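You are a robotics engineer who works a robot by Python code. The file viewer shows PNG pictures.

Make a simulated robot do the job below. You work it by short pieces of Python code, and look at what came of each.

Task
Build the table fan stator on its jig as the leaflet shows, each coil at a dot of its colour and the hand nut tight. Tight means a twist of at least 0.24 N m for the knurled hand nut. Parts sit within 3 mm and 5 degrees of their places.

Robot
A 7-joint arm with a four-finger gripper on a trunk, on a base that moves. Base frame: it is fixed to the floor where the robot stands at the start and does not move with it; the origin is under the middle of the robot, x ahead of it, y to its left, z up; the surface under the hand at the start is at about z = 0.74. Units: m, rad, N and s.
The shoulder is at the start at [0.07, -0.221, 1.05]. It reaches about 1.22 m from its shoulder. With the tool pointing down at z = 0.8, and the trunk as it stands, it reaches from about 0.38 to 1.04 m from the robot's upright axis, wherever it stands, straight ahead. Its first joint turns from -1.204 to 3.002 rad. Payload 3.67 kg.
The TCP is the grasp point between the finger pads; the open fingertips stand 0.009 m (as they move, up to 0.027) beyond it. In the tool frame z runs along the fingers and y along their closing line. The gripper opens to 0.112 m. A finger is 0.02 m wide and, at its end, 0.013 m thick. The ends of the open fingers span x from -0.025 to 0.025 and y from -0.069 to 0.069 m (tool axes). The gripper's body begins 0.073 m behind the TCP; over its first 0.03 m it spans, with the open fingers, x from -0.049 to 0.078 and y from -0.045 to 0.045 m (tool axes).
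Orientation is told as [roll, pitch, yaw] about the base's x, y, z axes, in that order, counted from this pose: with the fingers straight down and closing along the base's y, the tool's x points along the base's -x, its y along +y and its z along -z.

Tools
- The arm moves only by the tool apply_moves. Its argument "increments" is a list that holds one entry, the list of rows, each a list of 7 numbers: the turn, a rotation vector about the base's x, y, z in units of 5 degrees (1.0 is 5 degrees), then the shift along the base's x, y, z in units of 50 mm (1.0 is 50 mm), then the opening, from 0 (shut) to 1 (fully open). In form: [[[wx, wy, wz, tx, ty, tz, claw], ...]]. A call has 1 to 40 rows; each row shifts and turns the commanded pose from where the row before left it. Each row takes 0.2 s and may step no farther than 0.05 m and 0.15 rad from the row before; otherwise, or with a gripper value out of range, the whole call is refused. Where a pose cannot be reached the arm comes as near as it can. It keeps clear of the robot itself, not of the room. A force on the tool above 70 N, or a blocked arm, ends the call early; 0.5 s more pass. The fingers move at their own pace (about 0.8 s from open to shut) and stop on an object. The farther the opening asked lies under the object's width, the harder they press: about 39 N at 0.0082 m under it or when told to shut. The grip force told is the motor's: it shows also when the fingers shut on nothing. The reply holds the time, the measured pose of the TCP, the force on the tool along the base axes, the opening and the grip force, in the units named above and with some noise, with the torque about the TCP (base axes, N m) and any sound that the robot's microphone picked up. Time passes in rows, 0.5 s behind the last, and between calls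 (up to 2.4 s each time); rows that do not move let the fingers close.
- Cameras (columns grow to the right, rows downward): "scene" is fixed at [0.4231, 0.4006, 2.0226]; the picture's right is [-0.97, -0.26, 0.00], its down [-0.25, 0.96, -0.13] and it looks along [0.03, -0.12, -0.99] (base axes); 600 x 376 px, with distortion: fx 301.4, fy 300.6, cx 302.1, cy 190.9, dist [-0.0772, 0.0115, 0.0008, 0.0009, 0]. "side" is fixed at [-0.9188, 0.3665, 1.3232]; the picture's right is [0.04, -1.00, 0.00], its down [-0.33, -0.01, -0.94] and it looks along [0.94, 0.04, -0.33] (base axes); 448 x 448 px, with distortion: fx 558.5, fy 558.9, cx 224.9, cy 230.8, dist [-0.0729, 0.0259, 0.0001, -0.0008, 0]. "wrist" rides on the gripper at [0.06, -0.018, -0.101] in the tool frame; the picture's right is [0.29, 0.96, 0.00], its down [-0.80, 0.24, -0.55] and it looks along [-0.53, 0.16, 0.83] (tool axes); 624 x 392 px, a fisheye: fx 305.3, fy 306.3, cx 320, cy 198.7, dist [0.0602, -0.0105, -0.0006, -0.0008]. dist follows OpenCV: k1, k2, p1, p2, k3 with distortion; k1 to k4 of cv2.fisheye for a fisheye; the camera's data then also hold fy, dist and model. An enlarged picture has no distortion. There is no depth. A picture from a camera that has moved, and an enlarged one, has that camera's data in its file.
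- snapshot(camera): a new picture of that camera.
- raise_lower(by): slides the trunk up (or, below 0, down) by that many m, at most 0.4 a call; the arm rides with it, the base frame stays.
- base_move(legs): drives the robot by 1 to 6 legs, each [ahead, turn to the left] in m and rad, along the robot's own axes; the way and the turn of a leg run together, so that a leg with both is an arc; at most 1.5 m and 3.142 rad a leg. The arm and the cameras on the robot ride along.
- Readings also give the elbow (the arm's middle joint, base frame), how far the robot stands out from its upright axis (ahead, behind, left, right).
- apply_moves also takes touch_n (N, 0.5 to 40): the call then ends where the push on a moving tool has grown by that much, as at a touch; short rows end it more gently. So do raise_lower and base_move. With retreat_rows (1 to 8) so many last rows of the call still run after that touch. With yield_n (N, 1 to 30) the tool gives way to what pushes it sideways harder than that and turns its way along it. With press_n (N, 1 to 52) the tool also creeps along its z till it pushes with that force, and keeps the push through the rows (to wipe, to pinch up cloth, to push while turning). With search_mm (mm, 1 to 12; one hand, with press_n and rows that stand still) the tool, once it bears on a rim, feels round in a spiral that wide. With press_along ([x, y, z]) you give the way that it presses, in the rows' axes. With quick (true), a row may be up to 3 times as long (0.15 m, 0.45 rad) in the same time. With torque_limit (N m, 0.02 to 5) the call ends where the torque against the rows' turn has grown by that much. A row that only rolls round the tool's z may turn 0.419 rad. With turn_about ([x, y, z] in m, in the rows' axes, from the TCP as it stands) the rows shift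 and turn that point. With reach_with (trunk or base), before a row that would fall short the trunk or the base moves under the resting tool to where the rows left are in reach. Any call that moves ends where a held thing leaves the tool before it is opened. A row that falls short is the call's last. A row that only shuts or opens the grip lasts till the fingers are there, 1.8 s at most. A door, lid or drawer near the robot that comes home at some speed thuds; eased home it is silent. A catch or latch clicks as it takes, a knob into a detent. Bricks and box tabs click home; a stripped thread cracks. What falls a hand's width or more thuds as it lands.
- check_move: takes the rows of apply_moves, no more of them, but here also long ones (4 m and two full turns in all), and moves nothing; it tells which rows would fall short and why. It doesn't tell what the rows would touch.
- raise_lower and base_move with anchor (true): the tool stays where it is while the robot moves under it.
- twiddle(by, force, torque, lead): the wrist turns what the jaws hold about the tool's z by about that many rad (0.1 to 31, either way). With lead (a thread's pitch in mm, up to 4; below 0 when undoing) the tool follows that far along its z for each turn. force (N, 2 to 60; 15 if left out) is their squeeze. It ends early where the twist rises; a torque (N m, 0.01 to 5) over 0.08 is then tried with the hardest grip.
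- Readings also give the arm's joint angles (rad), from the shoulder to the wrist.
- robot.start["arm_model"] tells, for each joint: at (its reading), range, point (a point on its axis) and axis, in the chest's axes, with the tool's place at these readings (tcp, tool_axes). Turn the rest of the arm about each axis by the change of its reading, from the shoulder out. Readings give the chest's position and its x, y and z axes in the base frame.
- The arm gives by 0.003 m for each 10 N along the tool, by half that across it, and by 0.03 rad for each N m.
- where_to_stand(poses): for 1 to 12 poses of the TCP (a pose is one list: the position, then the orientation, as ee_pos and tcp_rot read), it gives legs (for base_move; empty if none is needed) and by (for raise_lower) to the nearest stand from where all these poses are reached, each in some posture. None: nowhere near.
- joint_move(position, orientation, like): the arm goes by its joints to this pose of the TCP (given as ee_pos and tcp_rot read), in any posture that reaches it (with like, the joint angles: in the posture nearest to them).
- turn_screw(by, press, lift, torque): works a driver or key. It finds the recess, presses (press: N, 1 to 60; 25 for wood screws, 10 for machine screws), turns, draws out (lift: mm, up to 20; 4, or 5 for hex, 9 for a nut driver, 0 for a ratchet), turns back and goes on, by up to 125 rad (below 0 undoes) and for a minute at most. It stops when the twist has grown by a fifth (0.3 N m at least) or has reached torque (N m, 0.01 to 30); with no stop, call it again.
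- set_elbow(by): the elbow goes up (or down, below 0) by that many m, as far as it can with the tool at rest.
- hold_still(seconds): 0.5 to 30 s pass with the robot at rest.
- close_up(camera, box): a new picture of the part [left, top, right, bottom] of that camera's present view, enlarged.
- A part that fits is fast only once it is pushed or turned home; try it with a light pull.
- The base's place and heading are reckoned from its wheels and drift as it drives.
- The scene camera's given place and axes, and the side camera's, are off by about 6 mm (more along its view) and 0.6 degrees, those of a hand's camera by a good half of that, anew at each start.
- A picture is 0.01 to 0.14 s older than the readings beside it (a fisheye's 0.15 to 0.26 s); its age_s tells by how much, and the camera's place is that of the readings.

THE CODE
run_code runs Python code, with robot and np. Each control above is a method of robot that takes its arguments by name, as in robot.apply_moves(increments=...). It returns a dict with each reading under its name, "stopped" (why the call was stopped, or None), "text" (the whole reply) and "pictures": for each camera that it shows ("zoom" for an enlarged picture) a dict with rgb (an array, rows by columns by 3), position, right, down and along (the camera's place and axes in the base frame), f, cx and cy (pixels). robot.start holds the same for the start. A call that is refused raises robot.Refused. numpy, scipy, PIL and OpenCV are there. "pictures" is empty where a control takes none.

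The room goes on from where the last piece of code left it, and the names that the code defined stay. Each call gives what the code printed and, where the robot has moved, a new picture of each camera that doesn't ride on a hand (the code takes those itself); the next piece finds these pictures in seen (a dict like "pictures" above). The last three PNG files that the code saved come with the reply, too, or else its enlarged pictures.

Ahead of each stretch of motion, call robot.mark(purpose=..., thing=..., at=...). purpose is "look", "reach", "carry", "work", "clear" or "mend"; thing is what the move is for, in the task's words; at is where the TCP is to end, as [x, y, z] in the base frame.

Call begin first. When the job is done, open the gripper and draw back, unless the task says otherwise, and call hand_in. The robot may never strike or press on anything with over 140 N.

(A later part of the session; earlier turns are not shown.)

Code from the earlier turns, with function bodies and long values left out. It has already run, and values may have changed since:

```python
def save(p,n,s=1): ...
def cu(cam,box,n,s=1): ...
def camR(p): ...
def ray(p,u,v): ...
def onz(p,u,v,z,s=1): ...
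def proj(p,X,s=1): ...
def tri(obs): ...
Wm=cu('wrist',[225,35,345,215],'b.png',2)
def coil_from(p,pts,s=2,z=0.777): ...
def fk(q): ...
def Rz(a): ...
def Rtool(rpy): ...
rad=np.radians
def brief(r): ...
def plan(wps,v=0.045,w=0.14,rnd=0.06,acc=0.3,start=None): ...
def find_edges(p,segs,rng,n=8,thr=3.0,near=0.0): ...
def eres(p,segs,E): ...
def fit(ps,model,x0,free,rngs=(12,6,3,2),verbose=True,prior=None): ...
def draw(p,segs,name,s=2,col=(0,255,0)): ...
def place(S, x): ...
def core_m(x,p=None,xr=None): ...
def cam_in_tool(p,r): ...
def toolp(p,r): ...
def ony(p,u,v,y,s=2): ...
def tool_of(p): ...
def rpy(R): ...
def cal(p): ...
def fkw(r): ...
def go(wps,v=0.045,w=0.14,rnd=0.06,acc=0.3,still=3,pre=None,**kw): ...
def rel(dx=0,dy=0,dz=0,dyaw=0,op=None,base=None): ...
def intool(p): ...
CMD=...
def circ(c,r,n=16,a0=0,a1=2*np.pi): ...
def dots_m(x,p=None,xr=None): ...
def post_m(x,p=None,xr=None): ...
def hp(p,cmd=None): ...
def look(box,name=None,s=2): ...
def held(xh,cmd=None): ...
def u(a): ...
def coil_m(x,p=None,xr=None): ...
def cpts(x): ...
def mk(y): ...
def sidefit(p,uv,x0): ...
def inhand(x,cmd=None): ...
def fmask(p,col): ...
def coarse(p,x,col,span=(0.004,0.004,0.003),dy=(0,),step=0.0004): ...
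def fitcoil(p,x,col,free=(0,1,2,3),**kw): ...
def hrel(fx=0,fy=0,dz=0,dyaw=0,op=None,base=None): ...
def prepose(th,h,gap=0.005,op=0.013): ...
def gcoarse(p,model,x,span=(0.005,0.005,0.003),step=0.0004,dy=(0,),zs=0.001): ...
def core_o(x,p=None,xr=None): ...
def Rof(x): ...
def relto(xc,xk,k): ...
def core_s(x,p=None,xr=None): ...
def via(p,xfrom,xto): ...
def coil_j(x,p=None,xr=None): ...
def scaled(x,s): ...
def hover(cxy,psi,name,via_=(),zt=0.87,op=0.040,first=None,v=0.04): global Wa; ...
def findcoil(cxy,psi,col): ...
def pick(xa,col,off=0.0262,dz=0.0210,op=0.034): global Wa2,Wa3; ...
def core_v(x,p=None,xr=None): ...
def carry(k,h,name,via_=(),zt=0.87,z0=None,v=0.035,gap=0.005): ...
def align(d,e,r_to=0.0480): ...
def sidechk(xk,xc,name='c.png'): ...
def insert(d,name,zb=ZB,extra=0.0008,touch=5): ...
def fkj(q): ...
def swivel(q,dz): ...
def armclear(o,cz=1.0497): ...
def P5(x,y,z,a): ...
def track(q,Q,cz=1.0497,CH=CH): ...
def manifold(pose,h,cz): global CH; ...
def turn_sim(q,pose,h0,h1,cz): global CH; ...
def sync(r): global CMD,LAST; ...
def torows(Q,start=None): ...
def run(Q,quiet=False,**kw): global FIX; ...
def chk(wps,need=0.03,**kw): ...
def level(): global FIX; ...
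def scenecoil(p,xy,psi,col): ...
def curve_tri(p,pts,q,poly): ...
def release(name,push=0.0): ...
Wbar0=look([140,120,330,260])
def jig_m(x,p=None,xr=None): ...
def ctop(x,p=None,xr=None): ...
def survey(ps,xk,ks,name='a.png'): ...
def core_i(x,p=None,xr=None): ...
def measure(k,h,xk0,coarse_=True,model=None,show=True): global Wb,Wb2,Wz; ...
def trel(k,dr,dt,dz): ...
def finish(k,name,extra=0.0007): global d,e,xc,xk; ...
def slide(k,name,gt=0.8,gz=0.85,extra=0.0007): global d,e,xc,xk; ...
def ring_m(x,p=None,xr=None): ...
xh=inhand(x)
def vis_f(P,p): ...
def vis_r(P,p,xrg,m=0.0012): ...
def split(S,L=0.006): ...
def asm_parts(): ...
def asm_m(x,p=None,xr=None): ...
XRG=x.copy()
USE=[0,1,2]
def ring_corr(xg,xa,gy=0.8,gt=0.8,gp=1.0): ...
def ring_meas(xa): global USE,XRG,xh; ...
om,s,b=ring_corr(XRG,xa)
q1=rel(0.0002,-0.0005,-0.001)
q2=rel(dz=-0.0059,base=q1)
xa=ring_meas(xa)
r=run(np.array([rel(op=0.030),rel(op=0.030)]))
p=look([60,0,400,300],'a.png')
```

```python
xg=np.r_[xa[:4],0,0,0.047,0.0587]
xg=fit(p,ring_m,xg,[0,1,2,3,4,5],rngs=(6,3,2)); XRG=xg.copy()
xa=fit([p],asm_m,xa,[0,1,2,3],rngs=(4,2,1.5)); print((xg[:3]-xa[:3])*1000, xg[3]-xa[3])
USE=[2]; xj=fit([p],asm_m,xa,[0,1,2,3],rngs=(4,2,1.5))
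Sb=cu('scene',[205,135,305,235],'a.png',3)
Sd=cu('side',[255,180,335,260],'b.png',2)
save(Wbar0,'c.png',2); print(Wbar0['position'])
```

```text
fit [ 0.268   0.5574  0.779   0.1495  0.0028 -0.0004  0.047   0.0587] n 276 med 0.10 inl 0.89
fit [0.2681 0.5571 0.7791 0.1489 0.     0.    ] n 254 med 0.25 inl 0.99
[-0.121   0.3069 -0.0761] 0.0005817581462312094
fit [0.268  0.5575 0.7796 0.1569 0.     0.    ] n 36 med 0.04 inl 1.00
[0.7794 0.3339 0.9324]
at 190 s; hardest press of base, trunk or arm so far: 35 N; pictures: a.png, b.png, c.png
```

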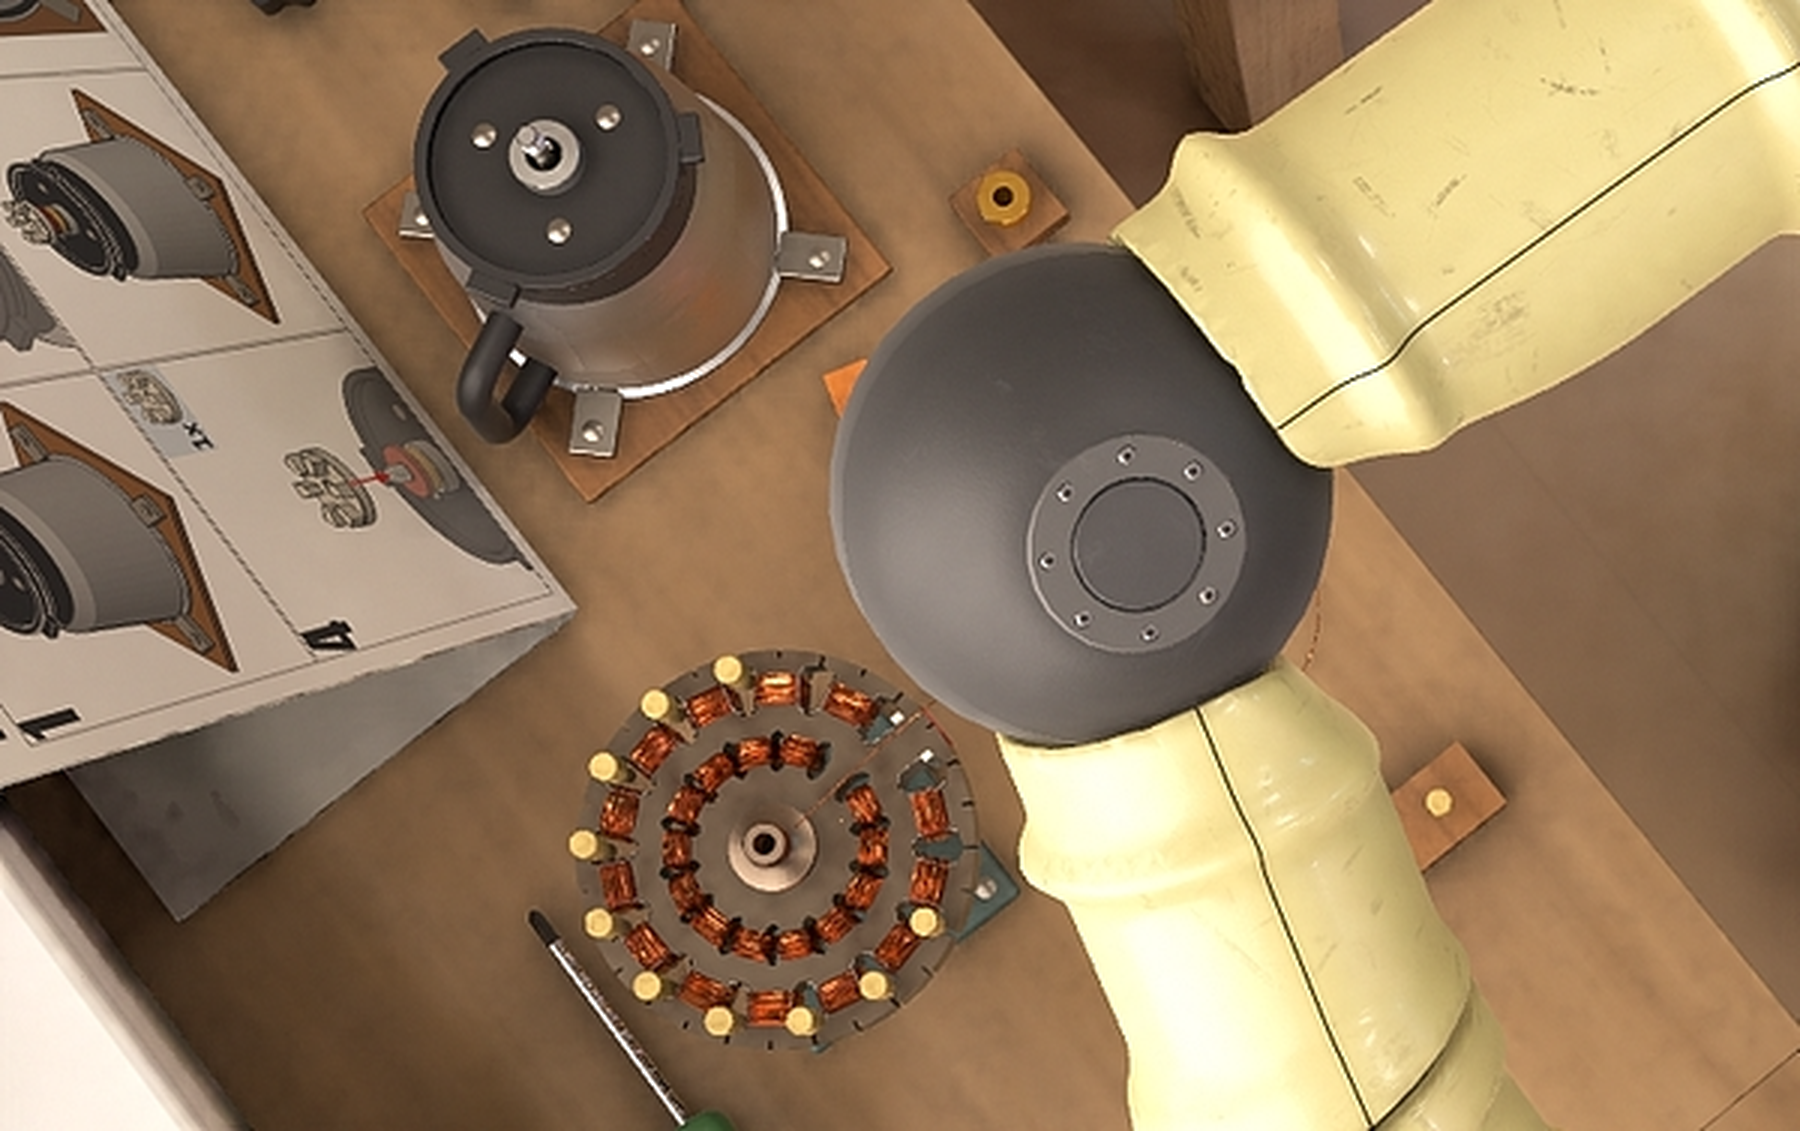

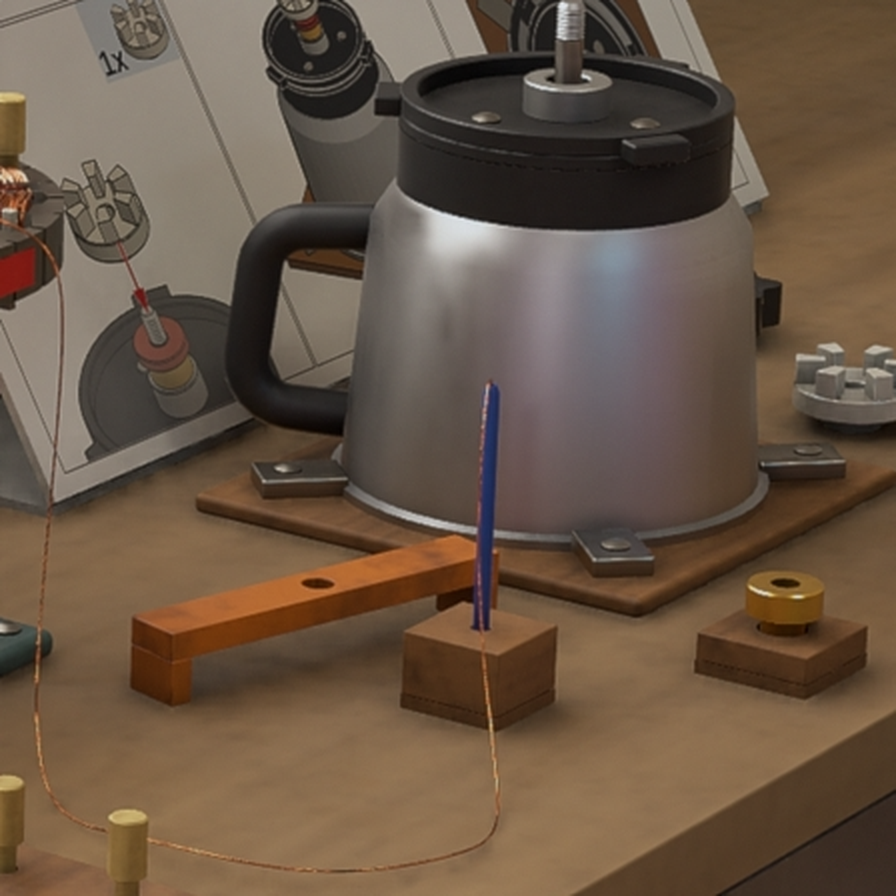

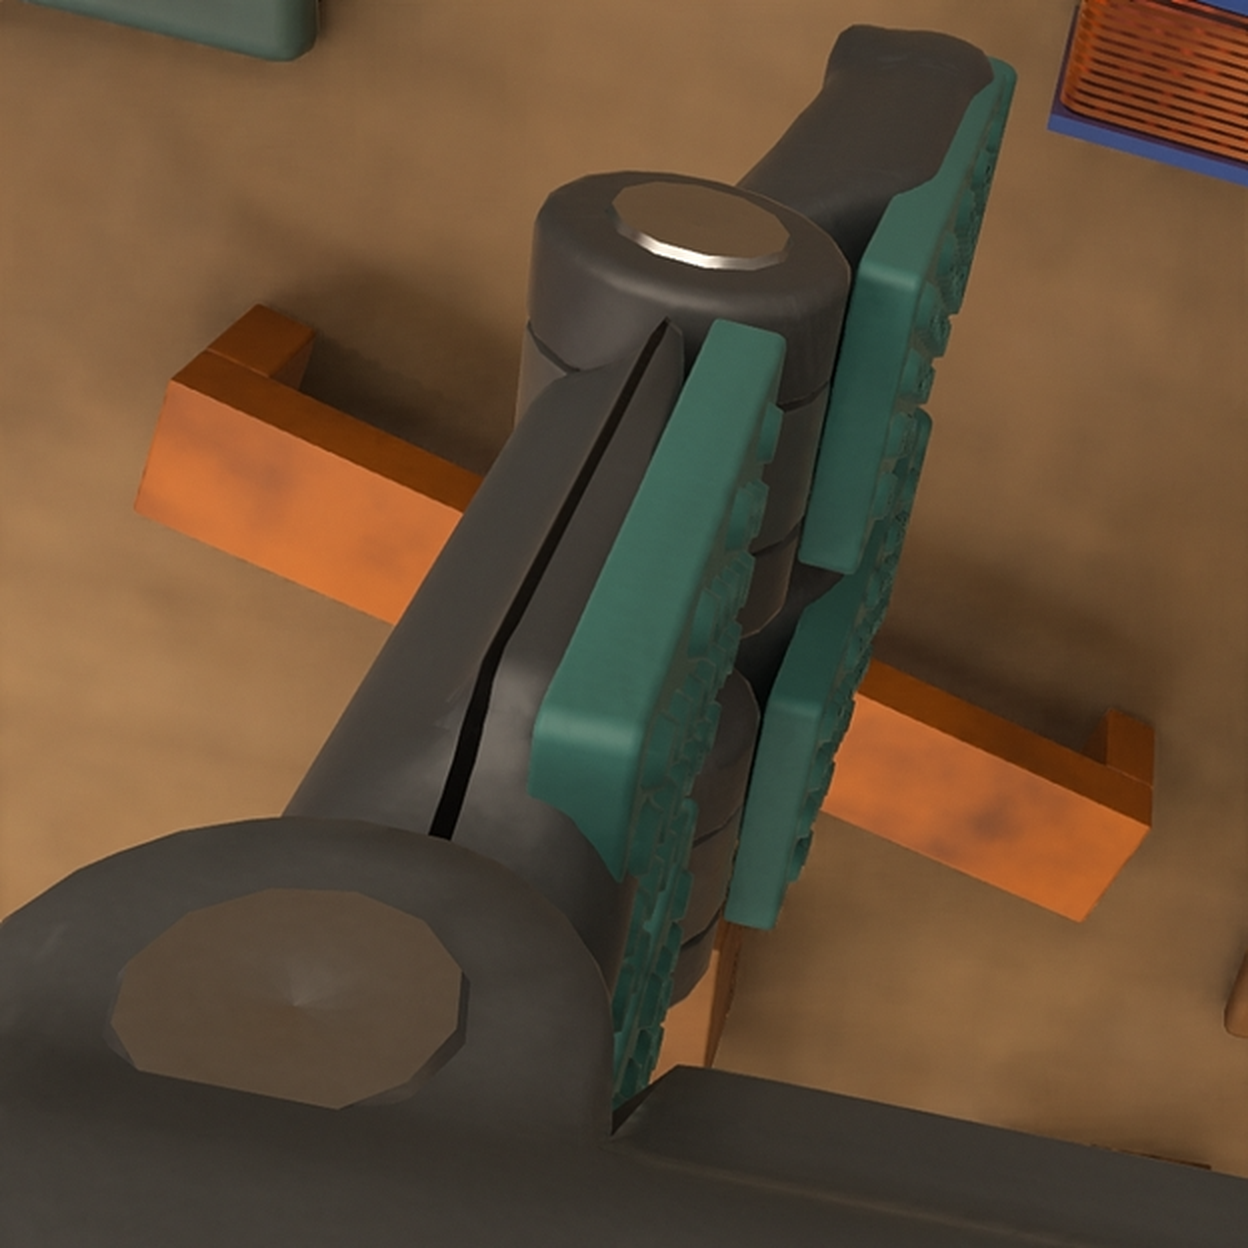

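```python
S1=cu('side',[205,170,335,300],'a.png',3)
S2=cu('side',[100,170,210,280],'b.png',3)
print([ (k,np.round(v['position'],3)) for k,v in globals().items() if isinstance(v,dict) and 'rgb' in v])
save(Wm,'c.png',2)
```

```text
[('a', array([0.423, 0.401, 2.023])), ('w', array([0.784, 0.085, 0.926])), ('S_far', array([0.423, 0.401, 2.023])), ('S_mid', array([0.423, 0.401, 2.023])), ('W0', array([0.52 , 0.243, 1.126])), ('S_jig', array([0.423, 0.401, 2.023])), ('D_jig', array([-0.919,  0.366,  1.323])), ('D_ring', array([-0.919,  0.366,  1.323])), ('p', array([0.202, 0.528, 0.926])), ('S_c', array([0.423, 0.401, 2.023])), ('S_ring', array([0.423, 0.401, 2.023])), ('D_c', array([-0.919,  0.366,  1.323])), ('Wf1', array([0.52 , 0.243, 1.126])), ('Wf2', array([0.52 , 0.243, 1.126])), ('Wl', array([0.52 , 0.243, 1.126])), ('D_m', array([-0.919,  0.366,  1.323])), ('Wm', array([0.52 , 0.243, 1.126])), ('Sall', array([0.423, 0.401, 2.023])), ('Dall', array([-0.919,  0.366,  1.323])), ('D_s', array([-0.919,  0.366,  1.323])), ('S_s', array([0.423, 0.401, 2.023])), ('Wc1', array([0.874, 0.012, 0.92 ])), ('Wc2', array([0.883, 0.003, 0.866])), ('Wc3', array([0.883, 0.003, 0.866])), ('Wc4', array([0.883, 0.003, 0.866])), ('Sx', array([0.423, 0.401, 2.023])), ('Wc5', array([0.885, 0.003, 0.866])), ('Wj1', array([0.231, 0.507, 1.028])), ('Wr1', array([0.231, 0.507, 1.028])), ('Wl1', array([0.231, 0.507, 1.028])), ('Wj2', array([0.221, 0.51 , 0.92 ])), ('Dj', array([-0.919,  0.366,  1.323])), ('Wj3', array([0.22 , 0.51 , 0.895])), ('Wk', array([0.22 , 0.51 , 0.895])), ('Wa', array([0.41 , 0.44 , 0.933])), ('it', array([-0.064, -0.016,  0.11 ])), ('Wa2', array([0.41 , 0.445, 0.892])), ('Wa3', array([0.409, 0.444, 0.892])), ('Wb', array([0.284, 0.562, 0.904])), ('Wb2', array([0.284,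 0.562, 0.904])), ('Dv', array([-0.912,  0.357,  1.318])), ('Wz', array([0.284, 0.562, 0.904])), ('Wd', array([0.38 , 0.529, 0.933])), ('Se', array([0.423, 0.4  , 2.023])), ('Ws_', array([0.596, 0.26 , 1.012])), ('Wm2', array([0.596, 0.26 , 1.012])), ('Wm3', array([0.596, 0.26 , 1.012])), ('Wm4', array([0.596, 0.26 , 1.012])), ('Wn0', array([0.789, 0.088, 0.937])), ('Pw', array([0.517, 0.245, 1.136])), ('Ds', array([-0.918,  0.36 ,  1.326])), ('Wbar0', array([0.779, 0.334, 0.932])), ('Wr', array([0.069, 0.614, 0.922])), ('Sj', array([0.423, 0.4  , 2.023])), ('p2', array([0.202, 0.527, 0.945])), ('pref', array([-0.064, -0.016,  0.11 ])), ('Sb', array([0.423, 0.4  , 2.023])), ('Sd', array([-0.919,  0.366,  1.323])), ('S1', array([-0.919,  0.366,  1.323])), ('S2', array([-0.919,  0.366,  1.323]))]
at 190 s; hardest press of base, trunk or arm so far: 35 N; pictures: a.png, b.png, c.png
```

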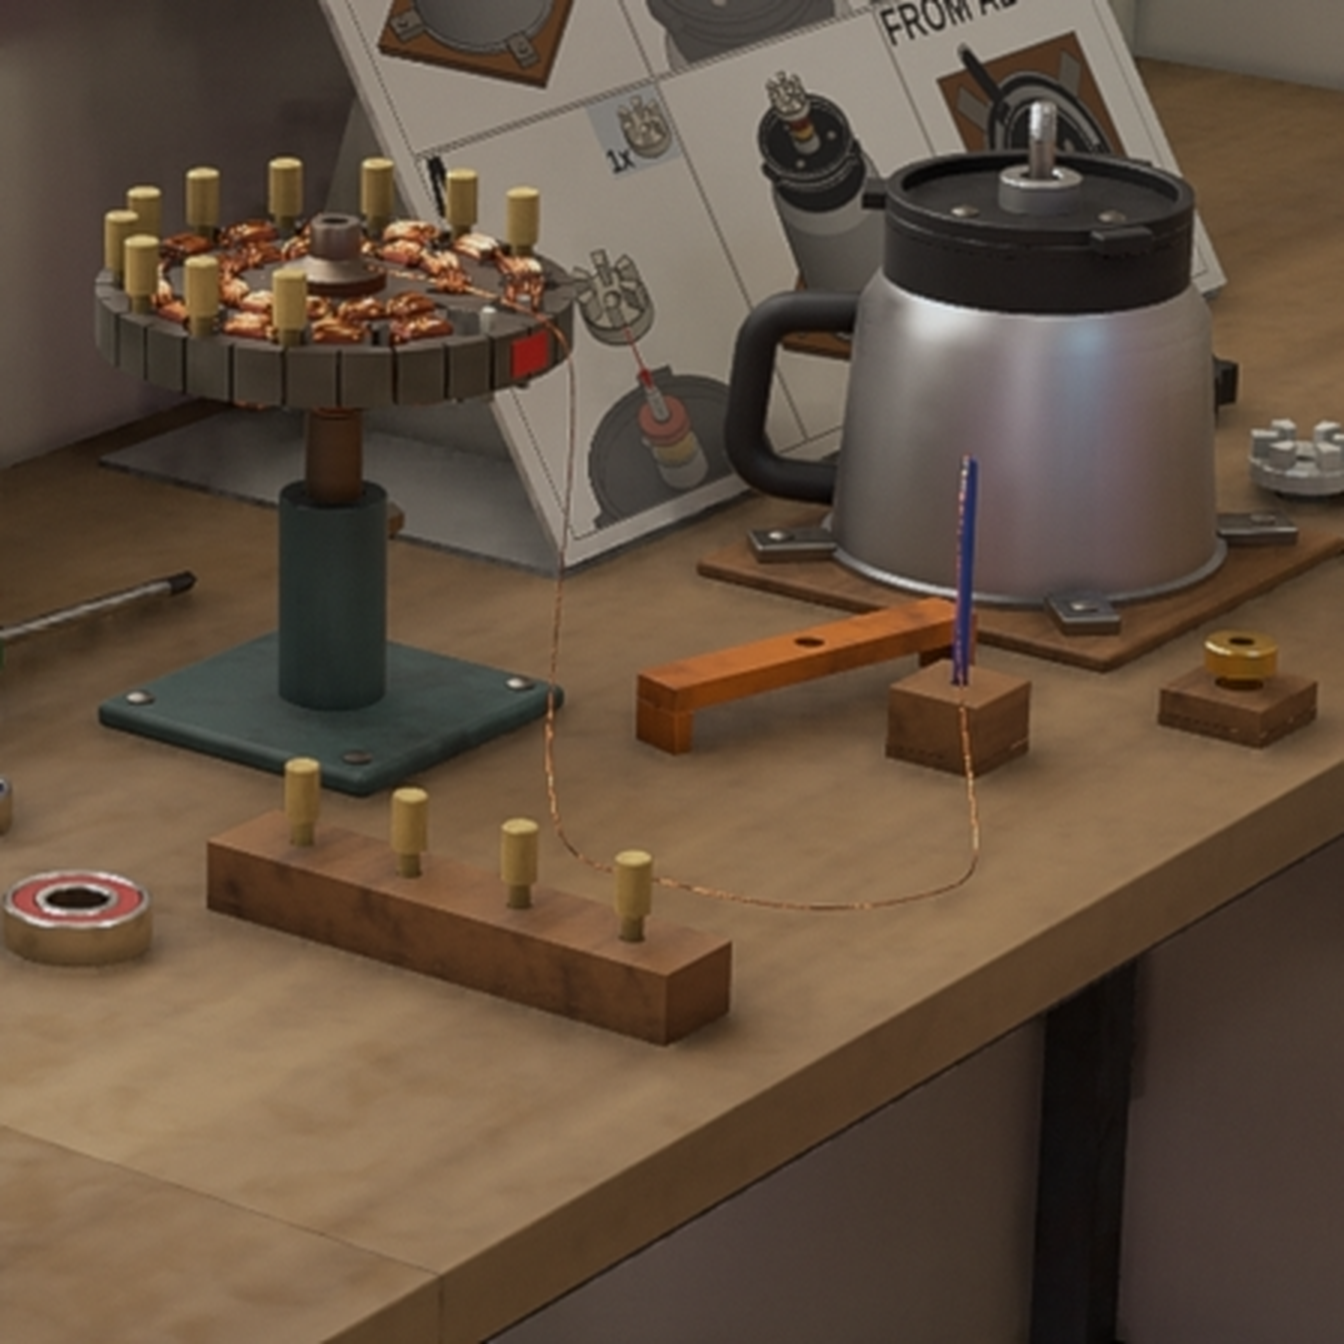

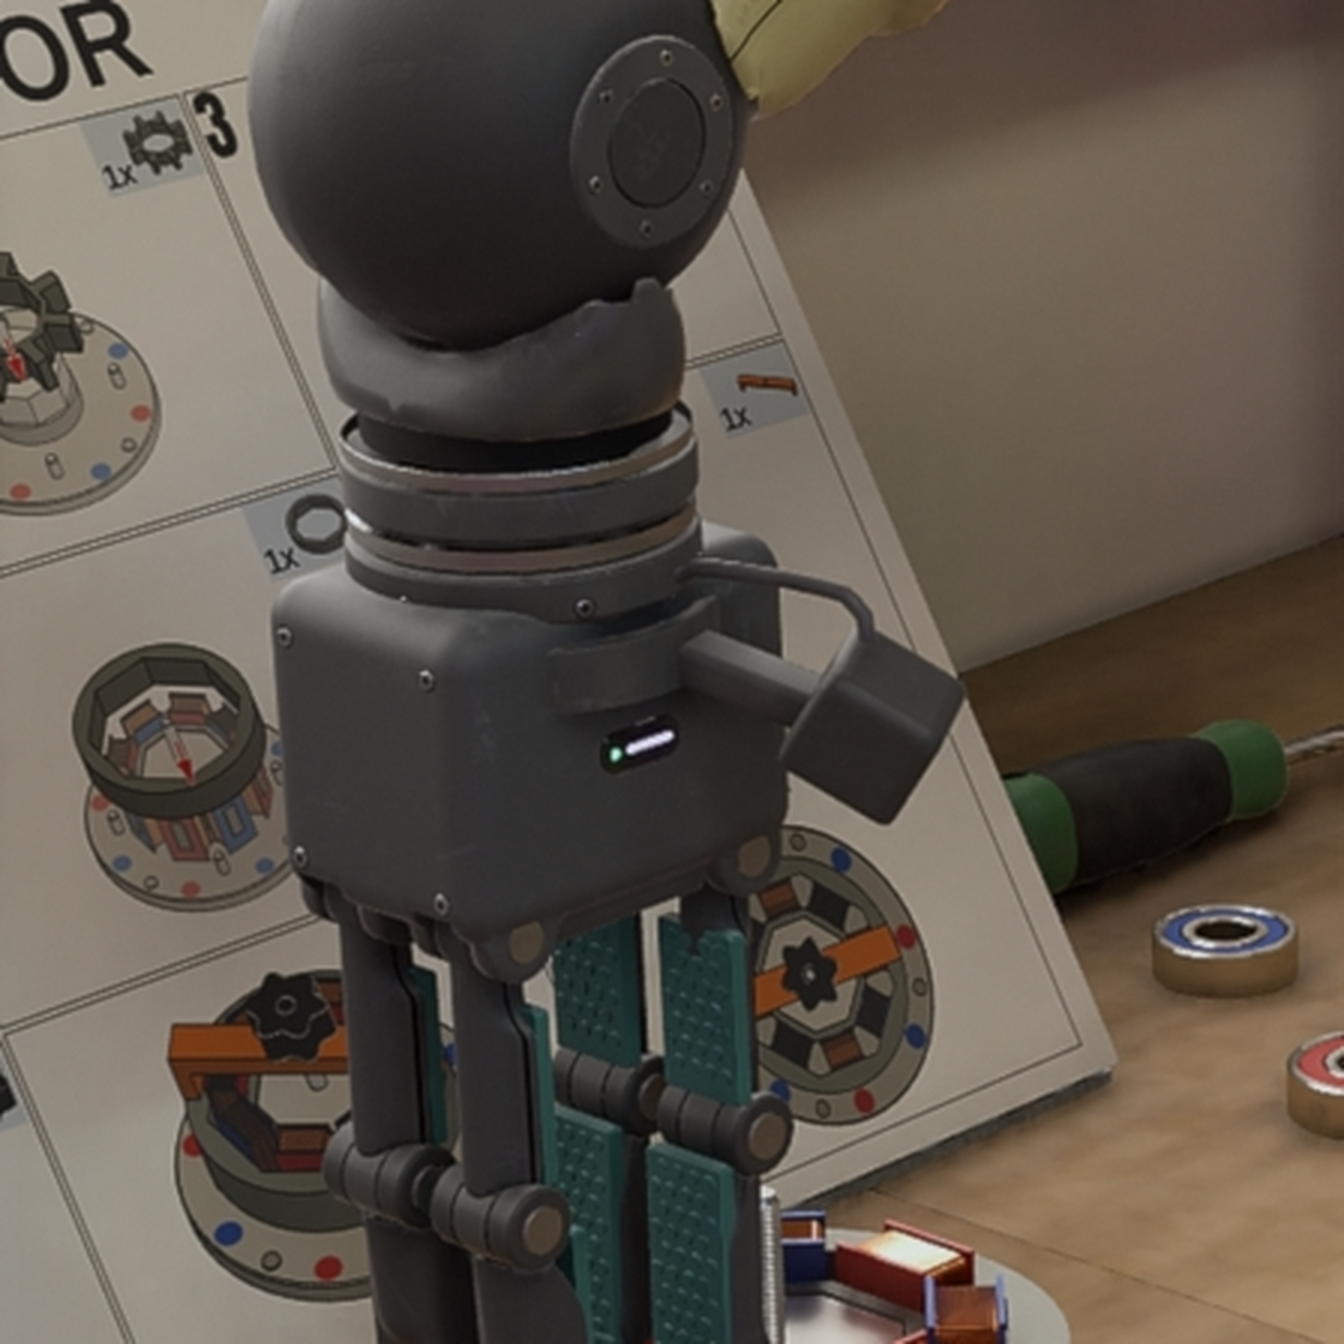

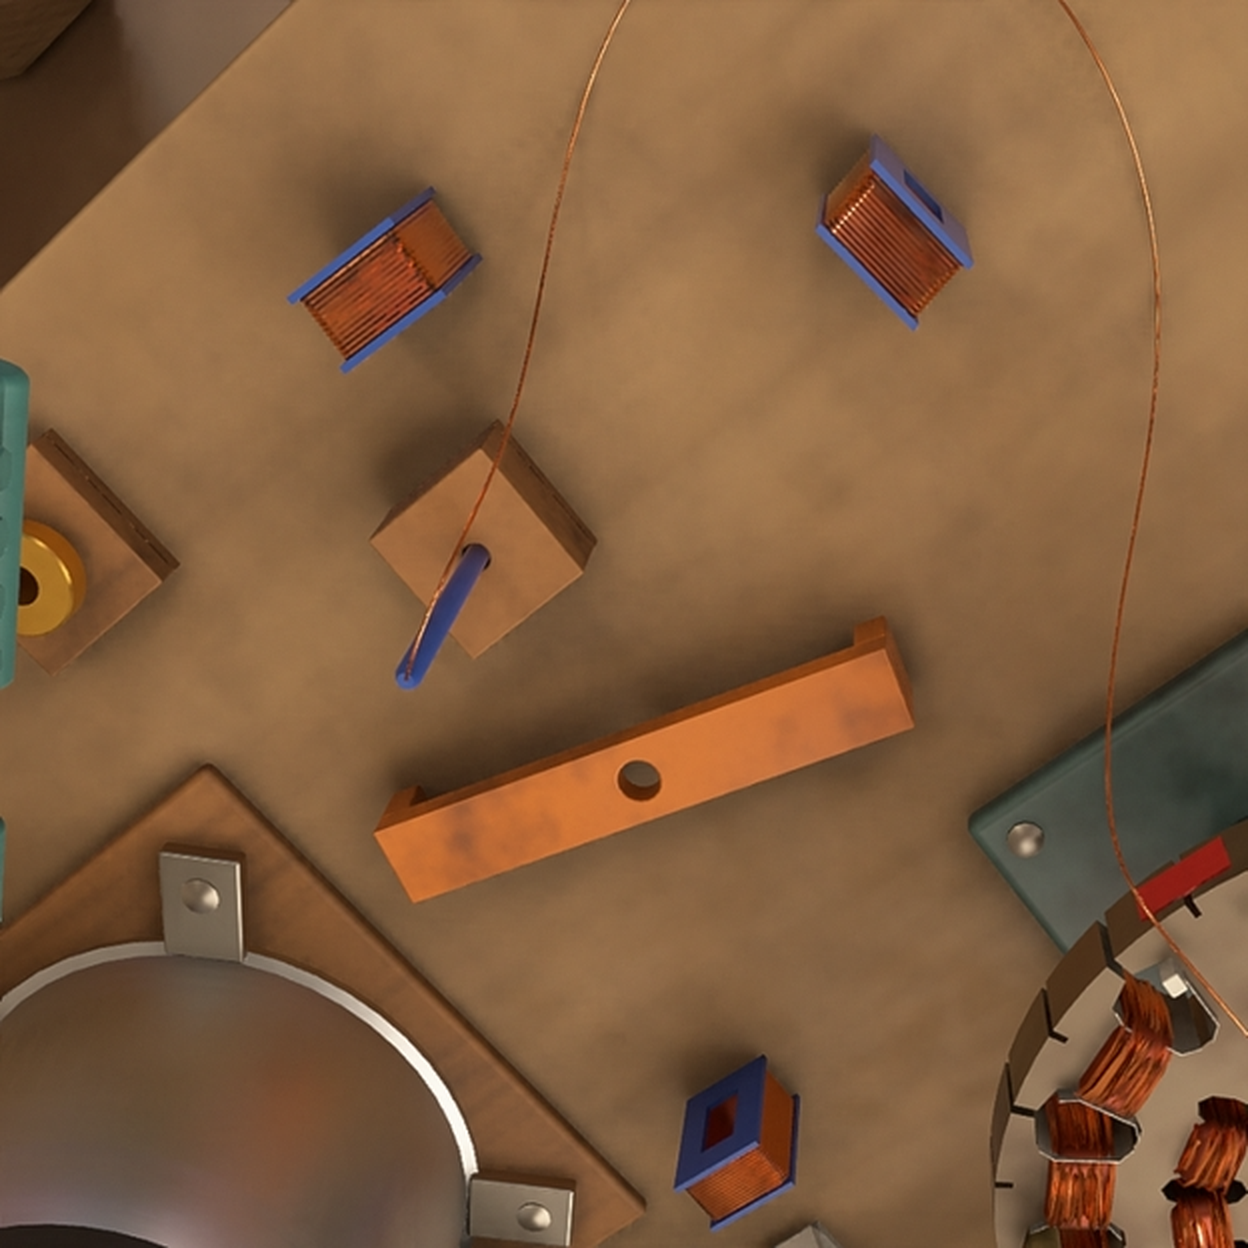

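```python
def zside(S,uv,xy,s=3):
    a=onz(S,*uv,0.7,s); b=onz(S,*uv,0.95,s); t=np.dot(np.array(xy)-a[:2],(b-a)[:2])/np.dot((b-a)[:2],(b-a)[:2]); return a+t*(b-a)
h=onz(Wm,640,780,0.761,2); hs=zside(S1,(808,641),h[:2]); off=h-hs; print('hole',h,hs,off)
def both(P,uv,s,uvs):
    z=0.85
    for i in range(6):
        a=onz(P,*uv,z,s); b=zside(S1,uvs,a[:2])+off; z=b[2]
    return a,b
for n,P,uv,s,uvs in [('hub',Sb,(765,845),3,(336,220)),('peg',Sb,(729,668),3,(523,193)),('jar stud',Sb,(530,137),3,(1042,105)),('jar top',Sb,(545,158),3,(1040,195)),('needle',Wm,(406,676),2,(969,458)),('wire',Wm,(1135,895),2,(568,350)),('wire2',Wm,(1108,750),2,(560,560)),('block c',Wm,(586,572),2,(888,686))]:
    print(n,*both(P,uv,s,uvs))
for z in (0.875,):
    print('rim Wm',[onz(Wm,*q,z,2) for q in [(995,1180),(1012,1108),(1050,1036),(1110,963),(1187,903)]])
    print('rim scene',[onz(Sb,*q,z,3) for q in [(779,650),(577,850),(982,850),(775,1050)]])
print('jar',[onz(Sb,*q,0.872,3) for q in [(545,28),(415,158),(675,158),(545,288),(703,140)]])
print('bar',[onz(Wm,*q,0.761,2) for q in [(375,832),(415,902),(913,726),(885,648)]])
print('stand corner',onz(Wm,970,825,0.748,2),'board corner',onz(Wm,208,768,0.745,2),onz(Sb,890,268,0.745,3))
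```

```text
hole [0.6808 0.243  0.761 ] [0.6815 0.2527 0.7579] [-0.0007 -0.0097  0.0031]
hub [0.659  0.3856 0.8937] [0.6582 0.3824 0.8937]
peg [0.6874 0.3312 0.8945] [0.6868 0.3291 0.8945]
jar stud [0.8068 0.171  0.8917] [0.807  0.1686 0.8917]
jar top [0.8094 0.171  0.8626] [0.8094 0.1676 0.8626]
needle [0.644  0.2032 0.8296] [0.6442 0.202  0.8296]
wire [0.632 0.319 0.864] [0.6315 0.3166 0.864 ]
wire2 [0.6332 0.3221 0.8014] [0.6326 0.3175 0.8014]
block c [0.6423 0.2236 0.7612] [0.6423 0.2224 0.7612]
rim Wm [array([0.6808, 0.3126, 0.875 ]), array([0.6671, 0.3107, 0.875 ]), array([0.6531, 0.312 , 0.875 ]), array([0.6388, 0.3163, 0.875 ]), array([0.6263, 0.3235, 0.875 ])]
rim scene [array([0.6771, 0.3196, 0.875 ]), array([0.7245, 0.4034, 0.875 ]), array([0.5907, 0.368 , 0.875 ]), array([0.6401, 0.4513, 0.875 ])]
jar [array([0.8199, 0.1276, 0.872 ]), array([0.8505, 0.1846, 0.872 ]), array([0.762 , 0.1612, 0.872 ]), array([0.7927, 0.2177, 0.872 ]), array([0.7543, 0.1524, 0.872 ])]
bar [array([0.7077, 0.1932, 0.761 ]), array([0.7213, 0.2037, 0.761 ]), array([0.6538, 0.2927, 0.761 ]), array([0.6401, 0.2827, 0.761 ])]
stand corner [0.6762 0.3128 0.748 ] board corner [0.7115 0.1549 0.745 ] [0.706  0.1556 0.745 ]
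at 190 s; hardest press of base, trunk or arm so far: 35 N; pictures: none, as the robot has not moved
```

```python
Bc=np.array([0.679,0.248]); yb=rad(-52.9)
tb=np.r_[Bc+0.013*u(yb)[:2],0.872,yb,0.030]
w1=rel(); w1[2]=0.885
w2=P5(0.55,0.325,0.95,-35,0.03) if False else np.array([0.55,0.325,0.95,rad(-35),0.03])
w3=tb.copy(); w3[2]=0.95
wps=[w1,w2,w3,tb]
print(chk(wps,rnd=[0.035,0.06,0.04]))
print(plan(wps,rnd=[0.035,0.06,0.04]))
```

```text
20 rows: every row is in reach | winder clearance 0.133 elbow end [ 0.7157 -0.1853  1.3215] min z 1.27 max nd 0.56 lim [0.92 0.4  1.43 0.39 1.19 0.84 1.42]
True
[[ 0.2287  0.5874  0.8248  0.919   0.03  ]
 [ 0.2287  0.5874  0.8477  0.919   0.03  ]
 [ 0.2378  0.58    0.8807  0.8757  0.03  ]
 [ 0.2669  0.5562  0.8927  0.737   0.03  ]
 [ 0.2962  0.5323  0.8987  0.5976  0.03  ]
 [ 0.3255  0.5084  0.9046  0.4581  0.03  ]
 [ 0.3548  0.4844  0.9105  0.3187  0.03  ]
 [ 0.3841  0.4605  0.9164  0.1792  0.03  ]
 [ 0.4134  0.4366  0.9224  0.0398  0.03  ]
 [ 0.4426  0.4127  0.9283 -0.0997  0.03  ]
 [ 0.4719  0.3888  0.9342 -0.2391  0.03  ]
 [ 0.5012  0.3648  0.9401 -0.3786  0.03  ]
 [ 0.5331  0.3397  0.9456 -0.518   0.03  ]
 [ 0.5693  0.3135  0.9491 -0.6435  0.03  ]
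 [ 0.6067  0.2888  0.95   -0.7402  0.03  ]
 [ 0.6444  0.2647  0.95   -0.8265  0.03  ]
 [ 0.6796  0.2422  0.9386 -0.9068  0.03  ]
 [ 0.6868  0.2376  0.9043 -0.9233  0.03  ]
 [ 0.6868  0.2376  0.8814 -0.9233  0.03  ]
 [ 0.6868  0.2376  0.872  -0.9233  0.03  ]]
at 190 s; hardest press of base, trunk or arm so far: 35 N; pictures: scene, side
```

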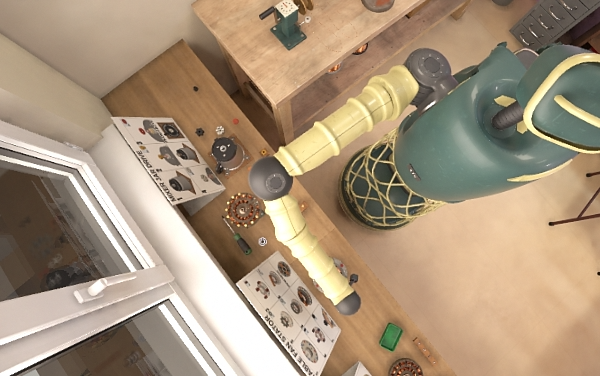

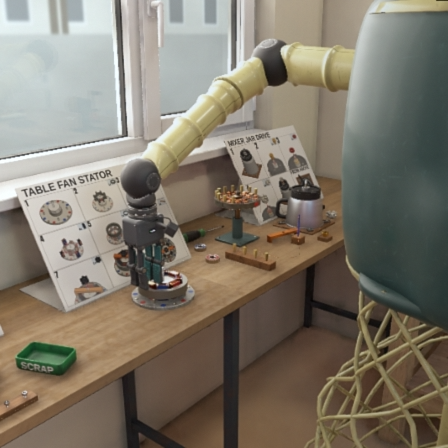

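```python
KC2=xj[:3].copy(); KY2=xj[3]
robot.mark(purpose='reach',thing='clamp bar',at=[float(tb[0]),float(tb[1]),0.778])
level()
r=go(wps,rnd=[0.035,0.06,0.04],still=2)
def bar_m(x,p=None,xr=None):
    L,W,rh=x[6:9]
    S=split(np.array([[[-L,-W,0],[L,-W,0]],[[-L,W,0],[L,W,0]],[[-L,-W,0],[-L,W,0]],[[L,-W,0],[L,W,0]]]),0.008)
    return place(np.concatenate([S,circ([0,0,0],rh,12)]),x)
p=look([220,80,420,280])
xb=np.array([*Bc,0.761,yb,0,0,0.056,0.0086,0.0045])
xb=gcoarse(p,bar_m,xb,span=(0.009,0.009,0.002),dy=(-0.02,0,0.02))
xb=fit(p,bar_m,xb,[0,1,2,3],rngs=(6,3,2))
draw(p,bar_m(xb),'a.png'); print(inhand(xb))
cu('side',[205,140,335,270],'b.png',2)
save(robot.snapshot(camera='wrist')['pictures']['wrist'],'c.png',2)
```

```text
{'t': 194.8, 'stopped': None, 'ee_pos': [0.6876, 0.2387, 0.8709], 'tcp_rot': [-0.001, 0.004, -0.919], 'wrist_force': [-0.2, 1.0, 0.1], 'ft_torque': [-0.01, 0.0, 0.0], 'grip_width': 0.0293, 'grasp_force': 0.1, 'joint angles': [1.951, 1.002, 0.782, 1.997, 1.578, 1.065, -0.499], 'elbow': [0.7156, -0.1846, 1.3227]}
  extra: {'mean force': [0.17, -0.16, -0.08], "joints allow a turn about the tool's z of": [3.491, -2.443], 'hardest press of base, trunk or arm so far': '35 N', 'stops so far': 1}
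gcoarse 0.79 fit [ 0.6801  0.2502  0.7708 -0.9141  0.      0.      0.056   0.0086  0.0045] n 134 med 0.11 inl 0.93
[-0.014   0.0022 -0.1012  0.0092  0.      0.      0.056   0.0086  0.0045]
at 195 s; hardest press of base, trunk or arm so far: 35 N; pictures: scene, side, a.png, b.png, c.png
```

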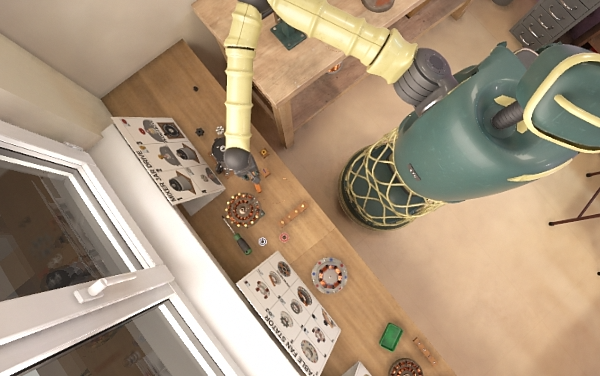

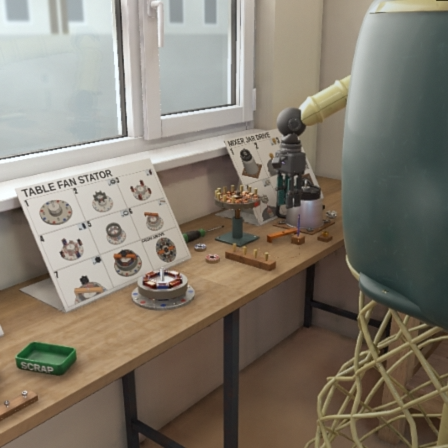

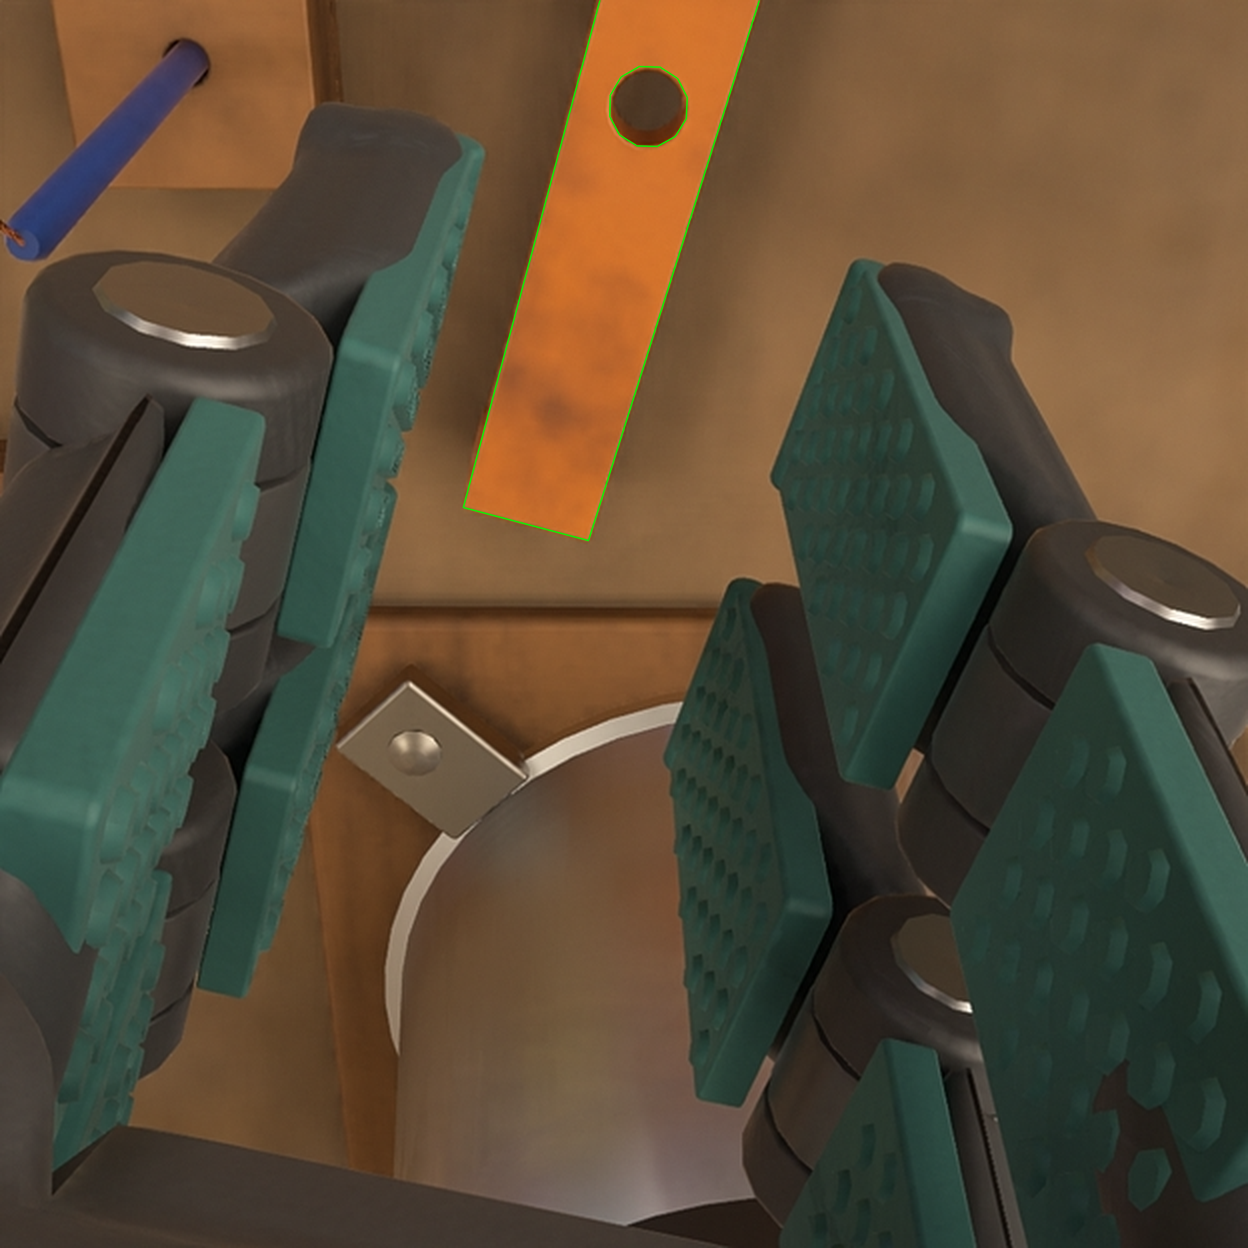

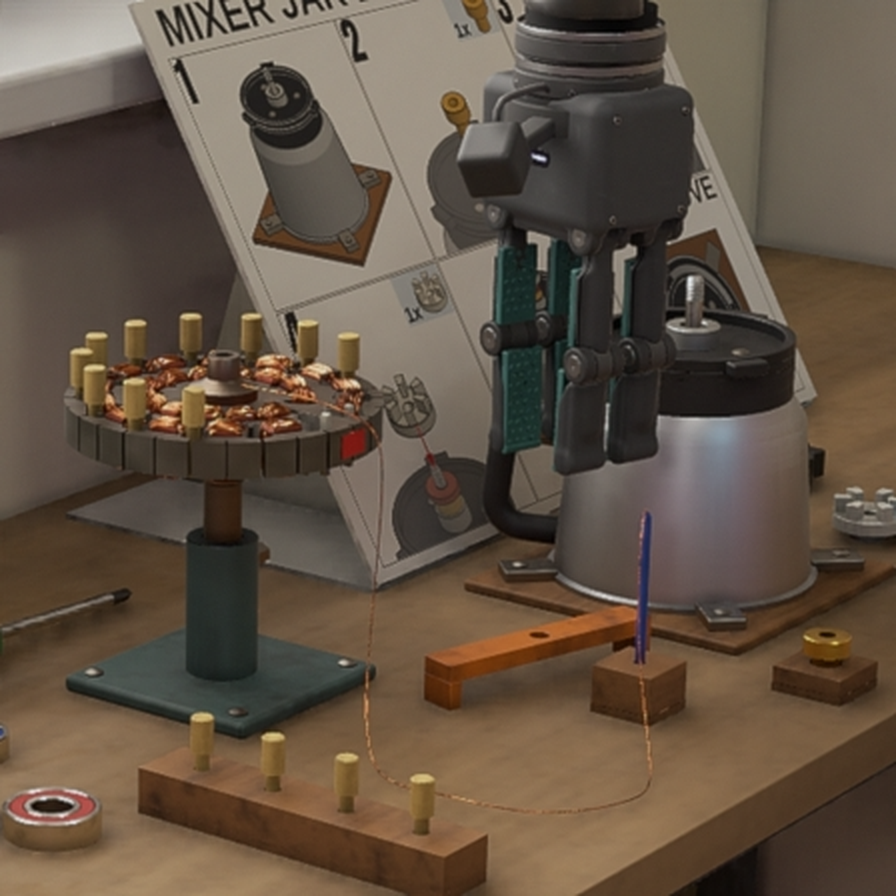

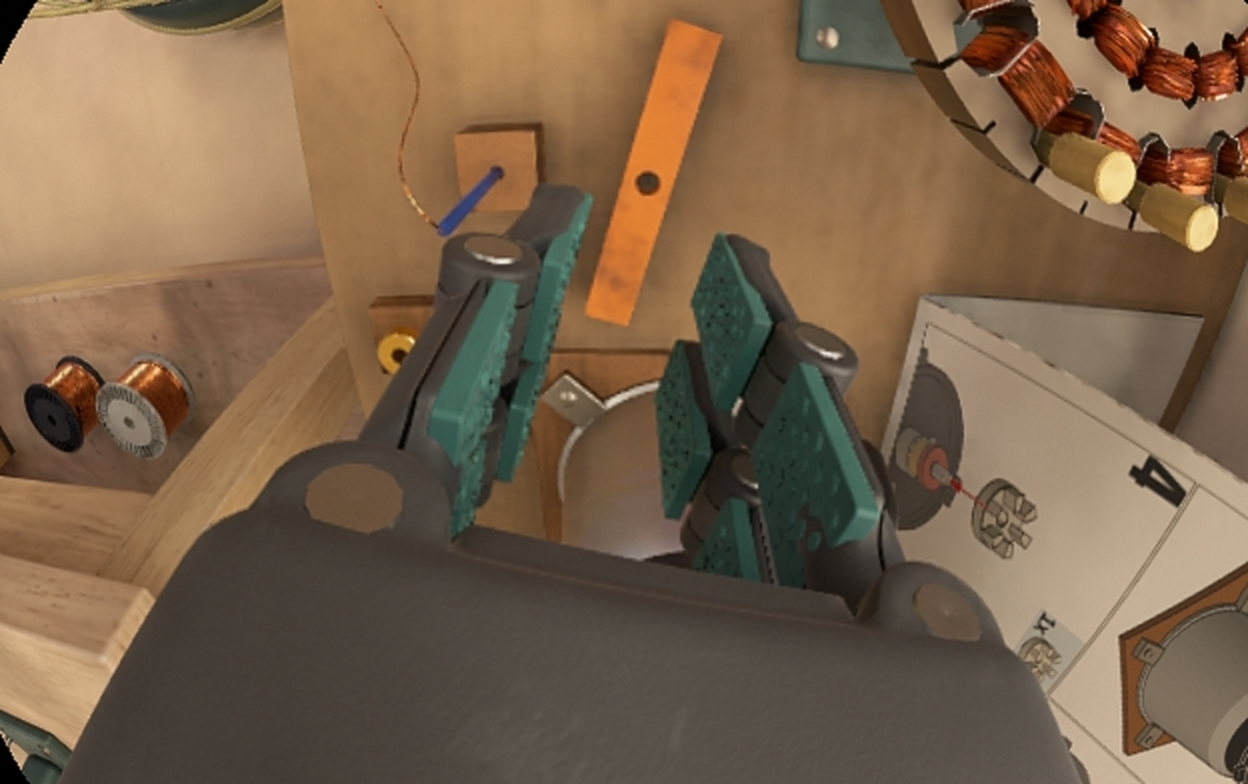

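```python
p=look([235,0,405,170])
xb=np.array([*onz(p,*proj(p,xb[None,:3])[0],0.760)[:2],0.760,xb[3],0,0,0.0587,0.009,0.0047])
xb=fit(p,bar_m,xb,[0,1,3,6,7,8],rngs=(8,4,2,2))
xb[6]=0.0587; xb=fit(p,bar_m,xb,[0,1,2,3,7,8],rngs=(8,4,2,2))
draw(p,bar_m(xb),'a.png'); print(inhand(xb)); Pb1=p
xm=fit(Wm,bar_m,np.r_[0.6808,0.243,0.761,xb[3:]],[0,1,2,3],rngs=(8,4,2,2))
cu('side',[126,248,200,322],'b.png',2)
cu('scene',[285,245,385,308],'c.png',2)
```

```text
fit [ 0.6824  0.2486  0.76   -0.9145  0.      0.      0.0587  0.009   0.0046] n 253 med 0.12 inl 0.96
fit [ 0.6824  0.2486  0.7602 -0.9145  0.      0.      0.0587  0.009   0.0046] n 253 med 0.12 inl 0.96
[-0.0115  0.0031 -0.1118  0.0088  0.      0.      0.0587  0.009   0.0046]
fit [ 0.6879  0.2428  0.7452 -0.9235  0.      0.      0.0587  0.009   0.0046] n 114 med 0.06 inl 1.00
at 195 s; hardest press of base, trunk or arm so far: 35 N; pictures: a.png, b.png, c.png
```

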